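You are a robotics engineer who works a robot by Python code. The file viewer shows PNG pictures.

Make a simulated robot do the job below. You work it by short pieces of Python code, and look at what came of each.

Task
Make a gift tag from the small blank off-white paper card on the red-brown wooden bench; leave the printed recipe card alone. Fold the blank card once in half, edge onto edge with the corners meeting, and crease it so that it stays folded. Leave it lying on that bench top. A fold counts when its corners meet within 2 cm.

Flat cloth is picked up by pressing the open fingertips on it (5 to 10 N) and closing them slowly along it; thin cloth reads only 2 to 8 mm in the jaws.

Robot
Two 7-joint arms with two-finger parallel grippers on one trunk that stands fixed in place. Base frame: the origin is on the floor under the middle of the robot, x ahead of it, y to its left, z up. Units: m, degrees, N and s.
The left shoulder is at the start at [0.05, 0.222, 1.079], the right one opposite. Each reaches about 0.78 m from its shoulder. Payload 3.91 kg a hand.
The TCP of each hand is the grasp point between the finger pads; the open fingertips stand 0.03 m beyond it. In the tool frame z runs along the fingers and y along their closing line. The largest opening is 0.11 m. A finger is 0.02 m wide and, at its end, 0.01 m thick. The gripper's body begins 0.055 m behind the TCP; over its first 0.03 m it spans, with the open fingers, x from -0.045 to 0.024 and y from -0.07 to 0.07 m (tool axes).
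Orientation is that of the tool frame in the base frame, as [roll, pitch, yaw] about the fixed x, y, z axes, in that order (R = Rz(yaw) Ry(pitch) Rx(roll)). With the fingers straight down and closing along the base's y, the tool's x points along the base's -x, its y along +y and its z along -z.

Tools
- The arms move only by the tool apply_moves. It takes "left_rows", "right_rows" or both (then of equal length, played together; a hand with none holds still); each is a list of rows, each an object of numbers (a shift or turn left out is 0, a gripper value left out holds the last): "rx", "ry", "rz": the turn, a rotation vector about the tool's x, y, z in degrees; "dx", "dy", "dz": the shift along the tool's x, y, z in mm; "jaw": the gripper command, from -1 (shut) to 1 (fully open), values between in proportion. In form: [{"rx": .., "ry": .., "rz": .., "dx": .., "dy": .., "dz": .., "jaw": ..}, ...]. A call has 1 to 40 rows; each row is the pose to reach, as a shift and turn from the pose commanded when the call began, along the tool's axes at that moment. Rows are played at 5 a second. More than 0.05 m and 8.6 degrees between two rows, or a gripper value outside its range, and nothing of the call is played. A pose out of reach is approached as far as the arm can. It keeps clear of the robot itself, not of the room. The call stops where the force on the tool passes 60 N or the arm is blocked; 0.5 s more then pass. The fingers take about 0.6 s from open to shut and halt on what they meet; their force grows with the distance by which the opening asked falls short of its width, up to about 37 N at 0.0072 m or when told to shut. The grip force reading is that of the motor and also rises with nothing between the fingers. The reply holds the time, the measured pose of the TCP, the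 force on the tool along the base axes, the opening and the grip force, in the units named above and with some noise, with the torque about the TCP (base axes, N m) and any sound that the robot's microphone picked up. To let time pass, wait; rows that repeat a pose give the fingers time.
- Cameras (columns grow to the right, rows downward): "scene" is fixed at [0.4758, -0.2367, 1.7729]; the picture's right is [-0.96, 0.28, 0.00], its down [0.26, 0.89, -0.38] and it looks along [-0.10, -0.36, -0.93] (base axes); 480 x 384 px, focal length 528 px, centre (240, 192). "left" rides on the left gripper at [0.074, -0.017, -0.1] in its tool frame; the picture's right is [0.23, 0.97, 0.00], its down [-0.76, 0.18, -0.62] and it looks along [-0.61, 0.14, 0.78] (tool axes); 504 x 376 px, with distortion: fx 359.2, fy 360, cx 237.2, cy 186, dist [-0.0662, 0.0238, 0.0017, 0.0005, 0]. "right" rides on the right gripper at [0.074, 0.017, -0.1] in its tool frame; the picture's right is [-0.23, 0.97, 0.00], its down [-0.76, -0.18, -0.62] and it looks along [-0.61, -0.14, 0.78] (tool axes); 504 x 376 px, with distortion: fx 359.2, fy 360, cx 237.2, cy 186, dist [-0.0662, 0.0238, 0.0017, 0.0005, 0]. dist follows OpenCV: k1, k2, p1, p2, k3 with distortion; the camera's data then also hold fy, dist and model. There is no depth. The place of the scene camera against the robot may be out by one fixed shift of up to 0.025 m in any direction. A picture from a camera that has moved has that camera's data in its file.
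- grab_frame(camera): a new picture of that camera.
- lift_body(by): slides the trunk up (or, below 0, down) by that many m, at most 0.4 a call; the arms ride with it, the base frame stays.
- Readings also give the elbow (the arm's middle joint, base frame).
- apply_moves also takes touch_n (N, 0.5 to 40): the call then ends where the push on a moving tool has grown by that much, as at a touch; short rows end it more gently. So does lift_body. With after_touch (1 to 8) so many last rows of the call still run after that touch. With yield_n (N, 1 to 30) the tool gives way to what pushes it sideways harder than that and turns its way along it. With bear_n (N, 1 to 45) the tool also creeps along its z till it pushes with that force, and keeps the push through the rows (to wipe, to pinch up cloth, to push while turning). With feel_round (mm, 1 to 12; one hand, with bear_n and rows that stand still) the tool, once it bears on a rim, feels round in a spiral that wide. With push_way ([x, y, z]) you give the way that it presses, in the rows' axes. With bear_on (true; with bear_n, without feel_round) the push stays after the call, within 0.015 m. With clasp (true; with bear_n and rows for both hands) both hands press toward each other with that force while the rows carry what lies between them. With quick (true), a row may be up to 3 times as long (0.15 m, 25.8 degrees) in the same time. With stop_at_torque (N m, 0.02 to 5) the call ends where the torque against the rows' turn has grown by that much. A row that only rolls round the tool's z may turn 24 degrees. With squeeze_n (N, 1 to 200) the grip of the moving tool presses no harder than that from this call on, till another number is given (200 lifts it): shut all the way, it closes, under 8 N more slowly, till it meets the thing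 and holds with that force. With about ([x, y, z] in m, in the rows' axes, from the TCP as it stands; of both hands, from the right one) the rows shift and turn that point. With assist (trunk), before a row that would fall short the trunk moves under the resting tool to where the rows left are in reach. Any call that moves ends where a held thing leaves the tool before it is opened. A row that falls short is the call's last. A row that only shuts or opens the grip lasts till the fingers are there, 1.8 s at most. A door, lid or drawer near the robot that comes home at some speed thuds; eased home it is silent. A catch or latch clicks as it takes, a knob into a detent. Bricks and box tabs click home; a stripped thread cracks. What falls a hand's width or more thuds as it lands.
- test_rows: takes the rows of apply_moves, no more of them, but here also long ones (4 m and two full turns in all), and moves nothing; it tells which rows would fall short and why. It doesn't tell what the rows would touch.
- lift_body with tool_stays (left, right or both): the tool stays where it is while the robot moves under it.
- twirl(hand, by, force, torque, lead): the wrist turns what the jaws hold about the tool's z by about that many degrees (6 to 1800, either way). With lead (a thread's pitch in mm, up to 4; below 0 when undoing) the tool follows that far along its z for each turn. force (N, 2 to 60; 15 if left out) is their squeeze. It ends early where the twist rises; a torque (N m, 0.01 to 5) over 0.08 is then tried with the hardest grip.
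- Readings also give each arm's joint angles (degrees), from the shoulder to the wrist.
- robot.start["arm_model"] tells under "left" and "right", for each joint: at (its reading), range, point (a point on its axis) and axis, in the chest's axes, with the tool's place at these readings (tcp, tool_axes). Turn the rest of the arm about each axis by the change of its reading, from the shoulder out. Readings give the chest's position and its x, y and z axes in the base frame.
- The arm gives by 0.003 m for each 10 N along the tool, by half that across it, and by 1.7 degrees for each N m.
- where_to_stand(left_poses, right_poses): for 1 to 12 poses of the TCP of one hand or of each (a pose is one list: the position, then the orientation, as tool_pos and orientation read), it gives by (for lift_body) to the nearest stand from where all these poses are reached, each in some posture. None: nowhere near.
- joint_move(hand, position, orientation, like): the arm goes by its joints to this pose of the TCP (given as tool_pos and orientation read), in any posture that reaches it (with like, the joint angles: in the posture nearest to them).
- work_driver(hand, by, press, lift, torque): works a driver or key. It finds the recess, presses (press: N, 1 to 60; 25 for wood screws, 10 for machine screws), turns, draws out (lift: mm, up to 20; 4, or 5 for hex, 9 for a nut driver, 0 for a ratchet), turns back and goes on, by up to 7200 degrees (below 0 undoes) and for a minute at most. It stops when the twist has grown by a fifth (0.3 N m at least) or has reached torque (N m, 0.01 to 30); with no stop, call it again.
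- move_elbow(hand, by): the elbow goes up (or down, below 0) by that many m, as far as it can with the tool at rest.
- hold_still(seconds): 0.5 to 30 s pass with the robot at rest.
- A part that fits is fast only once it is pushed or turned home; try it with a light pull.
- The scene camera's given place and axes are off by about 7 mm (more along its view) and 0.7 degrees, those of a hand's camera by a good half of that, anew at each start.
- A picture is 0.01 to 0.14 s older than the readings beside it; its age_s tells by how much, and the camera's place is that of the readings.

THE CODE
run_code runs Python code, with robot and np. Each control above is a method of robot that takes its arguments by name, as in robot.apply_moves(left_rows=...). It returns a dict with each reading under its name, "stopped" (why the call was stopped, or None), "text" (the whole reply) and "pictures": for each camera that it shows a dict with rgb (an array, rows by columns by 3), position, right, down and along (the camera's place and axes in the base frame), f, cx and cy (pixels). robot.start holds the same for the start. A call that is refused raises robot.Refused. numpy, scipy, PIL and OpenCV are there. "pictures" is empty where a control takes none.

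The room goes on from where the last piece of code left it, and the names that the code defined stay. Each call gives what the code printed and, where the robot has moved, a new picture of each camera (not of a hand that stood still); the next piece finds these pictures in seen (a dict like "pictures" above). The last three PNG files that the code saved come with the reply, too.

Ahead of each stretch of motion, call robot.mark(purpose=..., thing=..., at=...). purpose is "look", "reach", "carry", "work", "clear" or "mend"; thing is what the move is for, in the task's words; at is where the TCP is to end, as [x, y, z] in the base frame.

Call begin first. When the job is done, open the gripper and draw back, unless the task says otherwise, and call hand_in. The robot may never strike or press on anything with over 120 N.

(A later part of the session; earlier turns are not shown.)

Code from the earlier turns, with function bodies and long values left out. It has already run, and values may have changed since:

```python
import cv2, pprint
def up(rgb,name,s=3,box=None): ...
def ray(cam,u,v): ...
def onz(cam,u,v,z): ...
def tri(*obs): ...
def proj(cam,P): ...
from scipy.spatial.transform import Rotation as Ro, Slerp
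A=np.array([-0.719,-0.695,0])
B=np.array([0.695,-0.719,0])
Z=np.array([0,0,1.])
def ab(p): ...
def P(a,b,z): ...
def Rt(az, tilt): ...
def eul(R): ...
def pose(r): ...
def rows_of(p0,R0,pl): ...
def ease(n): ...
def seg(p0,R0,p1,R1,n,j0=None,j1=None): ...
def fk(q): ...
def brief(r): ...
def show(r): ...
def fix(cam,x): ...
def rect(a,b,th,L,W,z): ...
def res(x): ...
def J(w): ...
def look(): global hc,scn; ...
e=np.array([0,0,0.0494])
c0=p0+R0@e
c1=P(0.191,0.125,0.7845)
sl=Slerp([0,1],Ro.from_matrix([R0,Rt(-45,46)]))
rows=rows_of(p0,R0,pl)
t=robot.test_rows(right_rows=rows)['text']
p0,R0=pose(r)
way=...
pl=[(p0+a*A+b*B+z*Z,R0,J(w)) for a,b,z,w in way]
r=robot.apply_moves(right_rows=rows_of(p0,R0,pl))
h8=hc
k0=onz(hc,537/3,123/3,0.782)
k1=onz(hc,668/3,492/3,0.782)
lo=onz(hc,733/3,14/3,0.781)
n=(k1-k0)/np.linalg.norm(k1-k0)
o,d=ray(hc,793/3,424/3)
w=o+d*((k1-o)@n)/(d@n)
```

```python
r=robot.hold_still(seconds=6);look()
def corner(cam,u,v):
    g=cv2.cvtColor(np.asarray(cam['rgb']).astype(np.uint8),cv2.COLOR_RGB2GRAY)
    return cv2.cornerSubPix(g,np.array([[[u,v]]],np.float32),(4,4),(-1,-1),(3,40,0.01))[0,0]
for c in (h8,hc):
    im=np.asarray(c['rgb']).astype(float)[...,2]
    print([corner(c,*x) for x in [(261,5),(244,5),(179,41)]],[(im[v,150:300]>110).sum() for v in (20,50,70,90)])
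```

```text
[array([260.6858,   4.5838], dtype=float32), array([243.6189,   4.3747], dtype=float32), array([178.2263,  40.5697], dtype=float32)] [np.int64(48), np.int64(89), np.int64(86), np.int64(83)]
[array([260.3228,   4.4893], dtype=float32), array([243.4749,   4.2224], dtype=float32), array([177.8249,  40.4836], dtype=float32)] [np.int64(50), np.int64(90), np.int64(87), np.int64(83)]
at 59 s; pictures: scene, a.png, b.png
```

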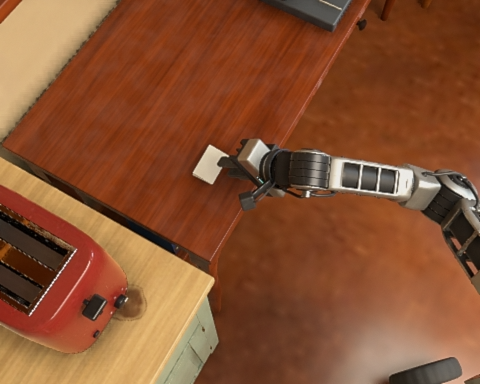

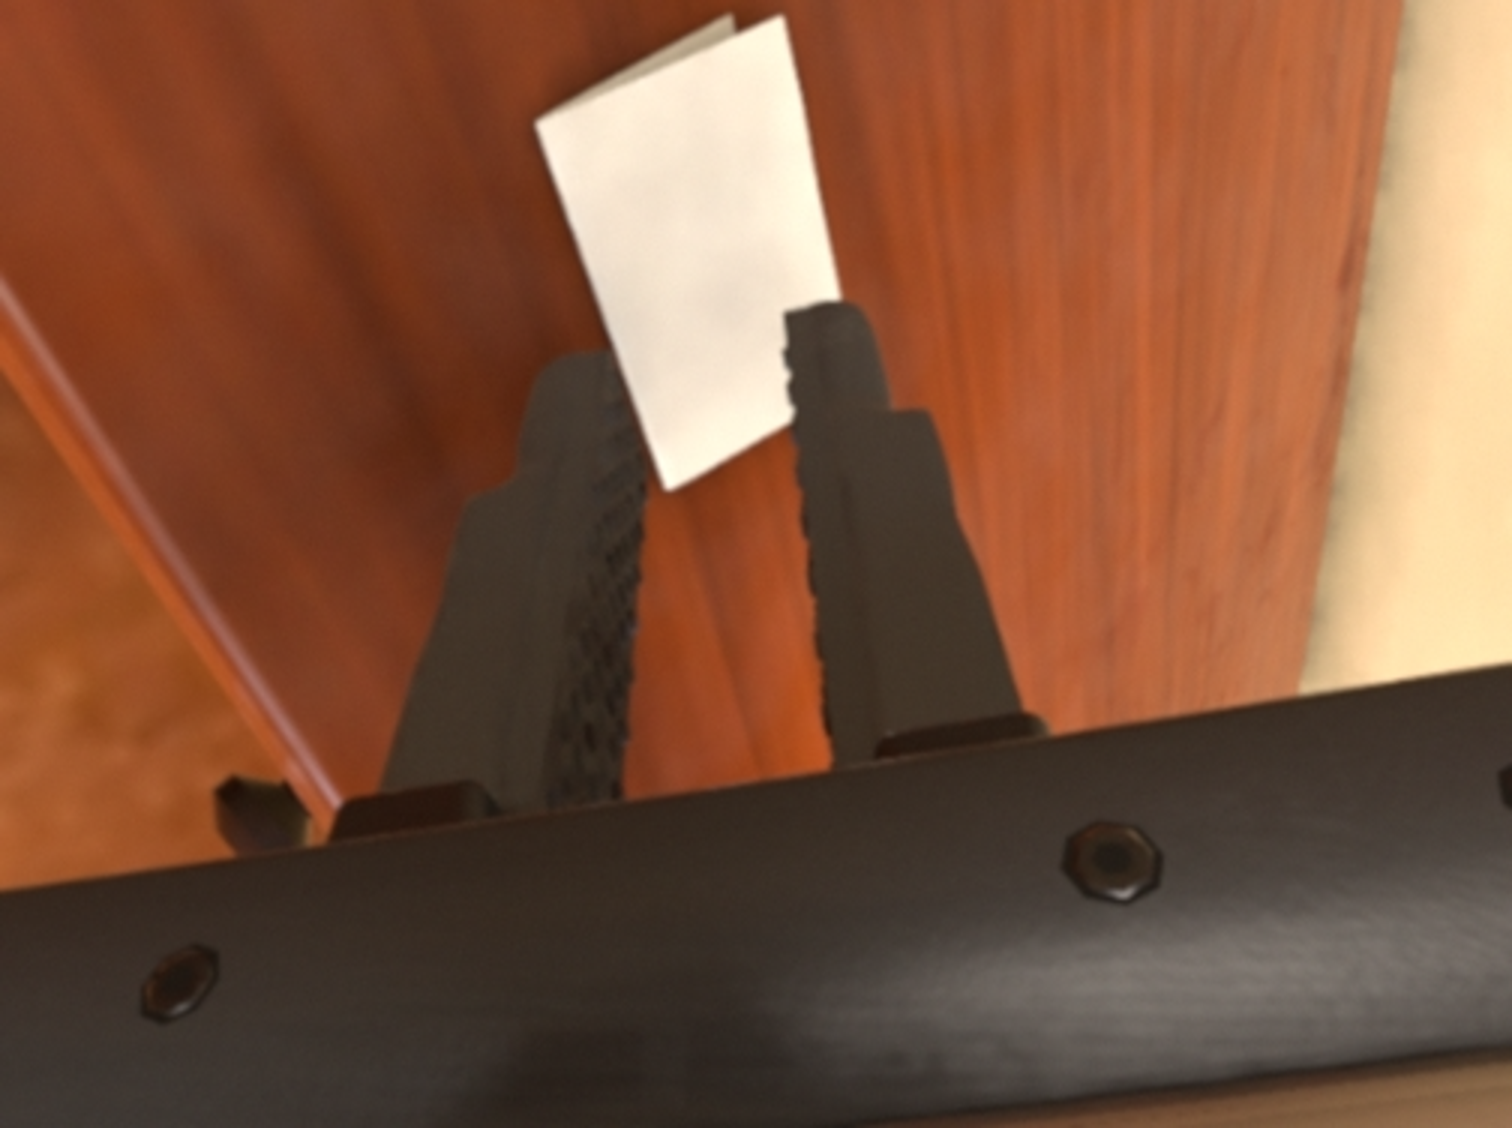

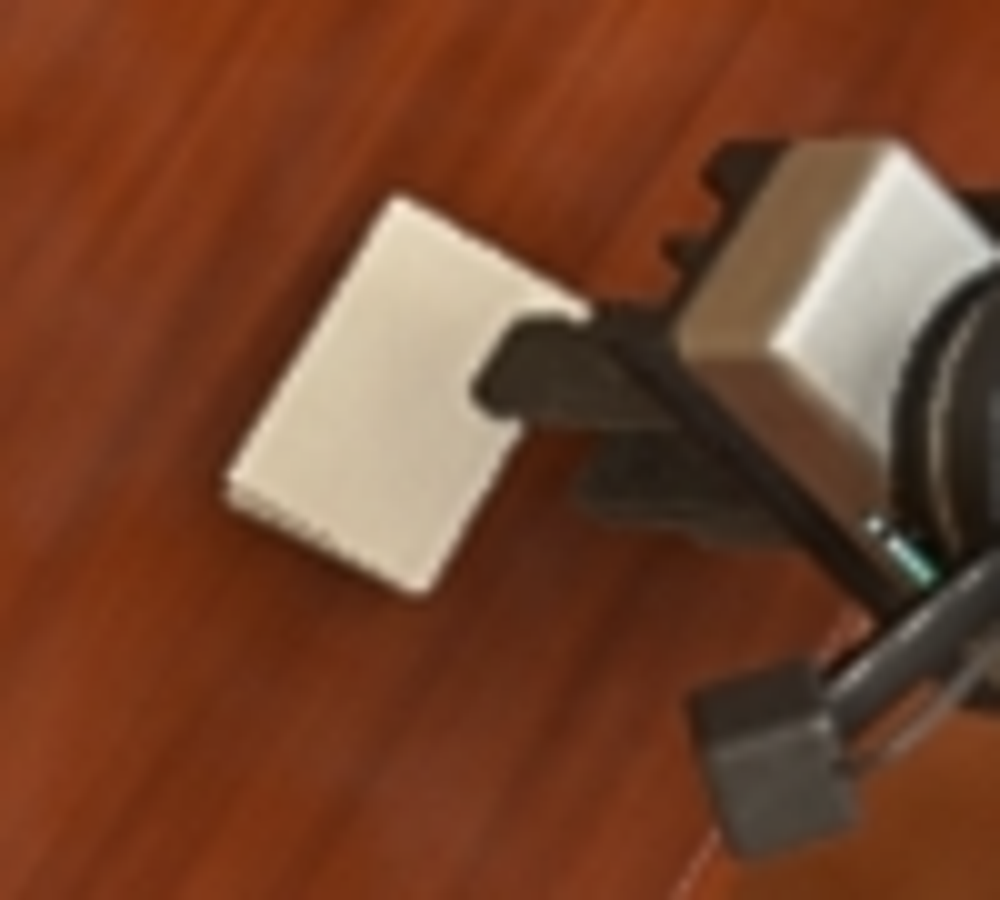

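```python
p0,R0=pose(r)
p1=p0-0.06*B+0.11*Z
pl=seg(p0,R0,p1,Rt(-45,36),9,J(0.021),1.0)
rows=rows_of(p0,R0,pl)
for x in rows: x['jaw']=min(1.0,x['jaw'])
t=robot.test_rows(right_rows=rows)['text'];print(t)
if 'every row' in t:
    robot.mark(purpose="clear",thing="folded card",at=[float(x) for x in p1])
    r=robot.apply_moves(right_rows=rows);show(r);look()
```

```text
every row is in reach
right_tool_pos: [0.3263, -0.606, 0.9534]
right_orientation: [144.0, -0.2, 45.1]
right_wrist_force: [0.3, 0.2, -0.4]
right_moment: [0.0, 0.01, 0.0]
right_gripper_width: 0.1099
right_grasp_force: 0.1
right_joint angles: [-15.2, 69.4, 57.4, 107.2, -126.3, 104.9, -58.2]
right_elbow: [0.0375, -0.5073, 0.9119]
right joints allow a turn about the tool's z of: [240.0, -120.0]
trunk travel left (down, up): [-0.241, 0.242]
chest position: [-0.0003, -0.0007, 0.9981]
chest axes: [[1.0, 0.0, 0.0], [0.0, 1.0, 0.0001], [0.0, -0.0001, 1.0]]
at 61 s; pictures: scene, right, a.png, b.png
```

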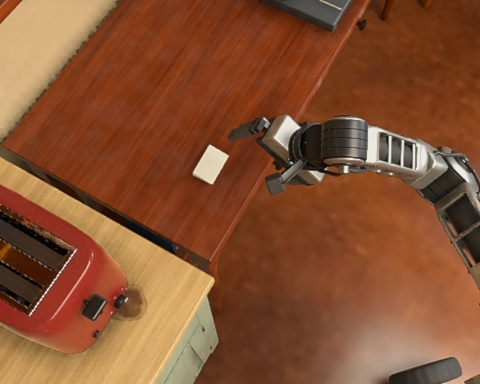

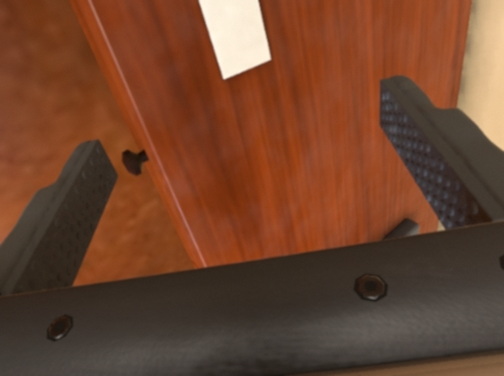

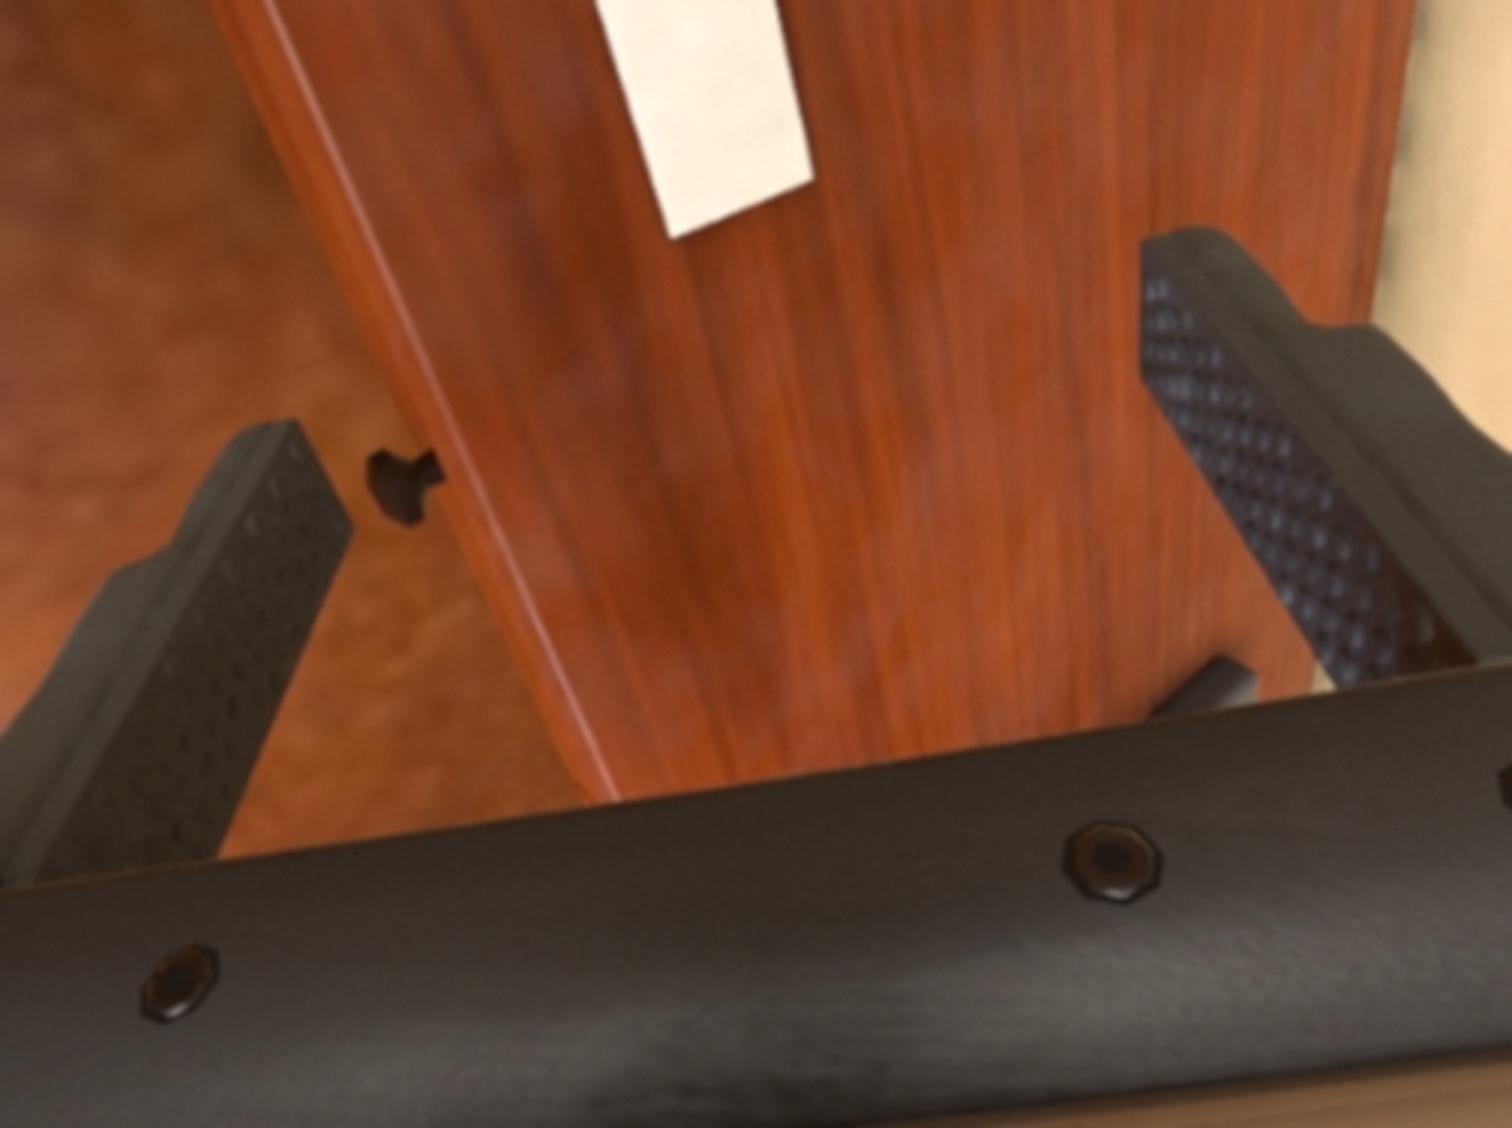

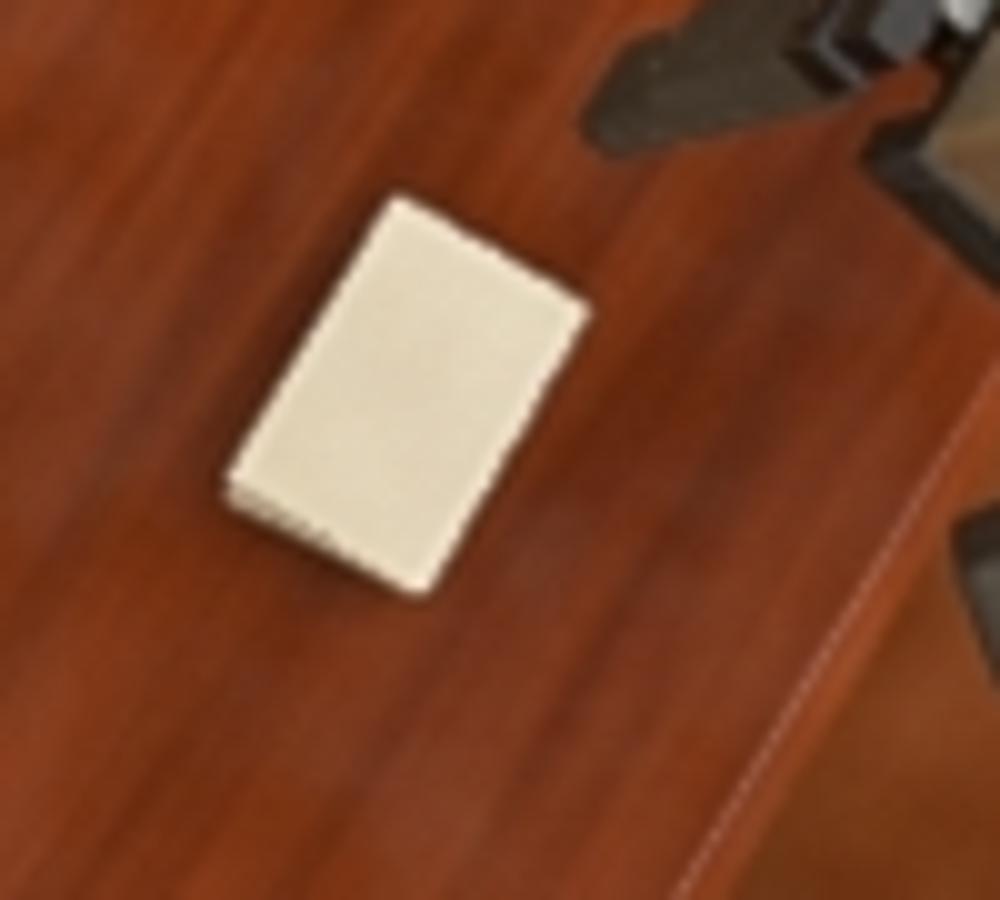

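```python
k=onz(hc,671/3,240/3,0.782);print(ab(k))
m=np.cross(n,Z);m*=np.sign(m@B);lo2=k+0.0446*m-0.001*Z
for z in np.arange(0.788,0.804,0.002):
    u=onz(hc,814/3,179/3,z);print(round(z,3),'len',round(np.linalg.norm(u-k),4),'along',round((u-k)@n,4),'gap',round(np.linalg.norm(u-lo2),4))
```

```text
[0.2055 0.081  0.782 ]
0.788 len 0.0484 along 0.0027 gap 0.0082
0.79 len 0.0472 along 0.0017 gap 0.0094
0.792 len 0.0462 along 0.0008 gap 0.011
0.794 len 0.0452 along -0.0002 gap 0.013
0.796 len 0.0444 along -0.0012 gap 0.0152
0.798 len 0.0438 along -0.0021 gap 0.0176
0.8 len 0.0433 along -0.0031 gap 0.02
0.802 len 0.0429 along -0.0041 gap 0.0225
0.804 len 0.0428 along -0.005 gap 0.025
at 61 s; pictures: none, as the robot has not moved
```

Request:
hand_in()

```text
Handed in.
```

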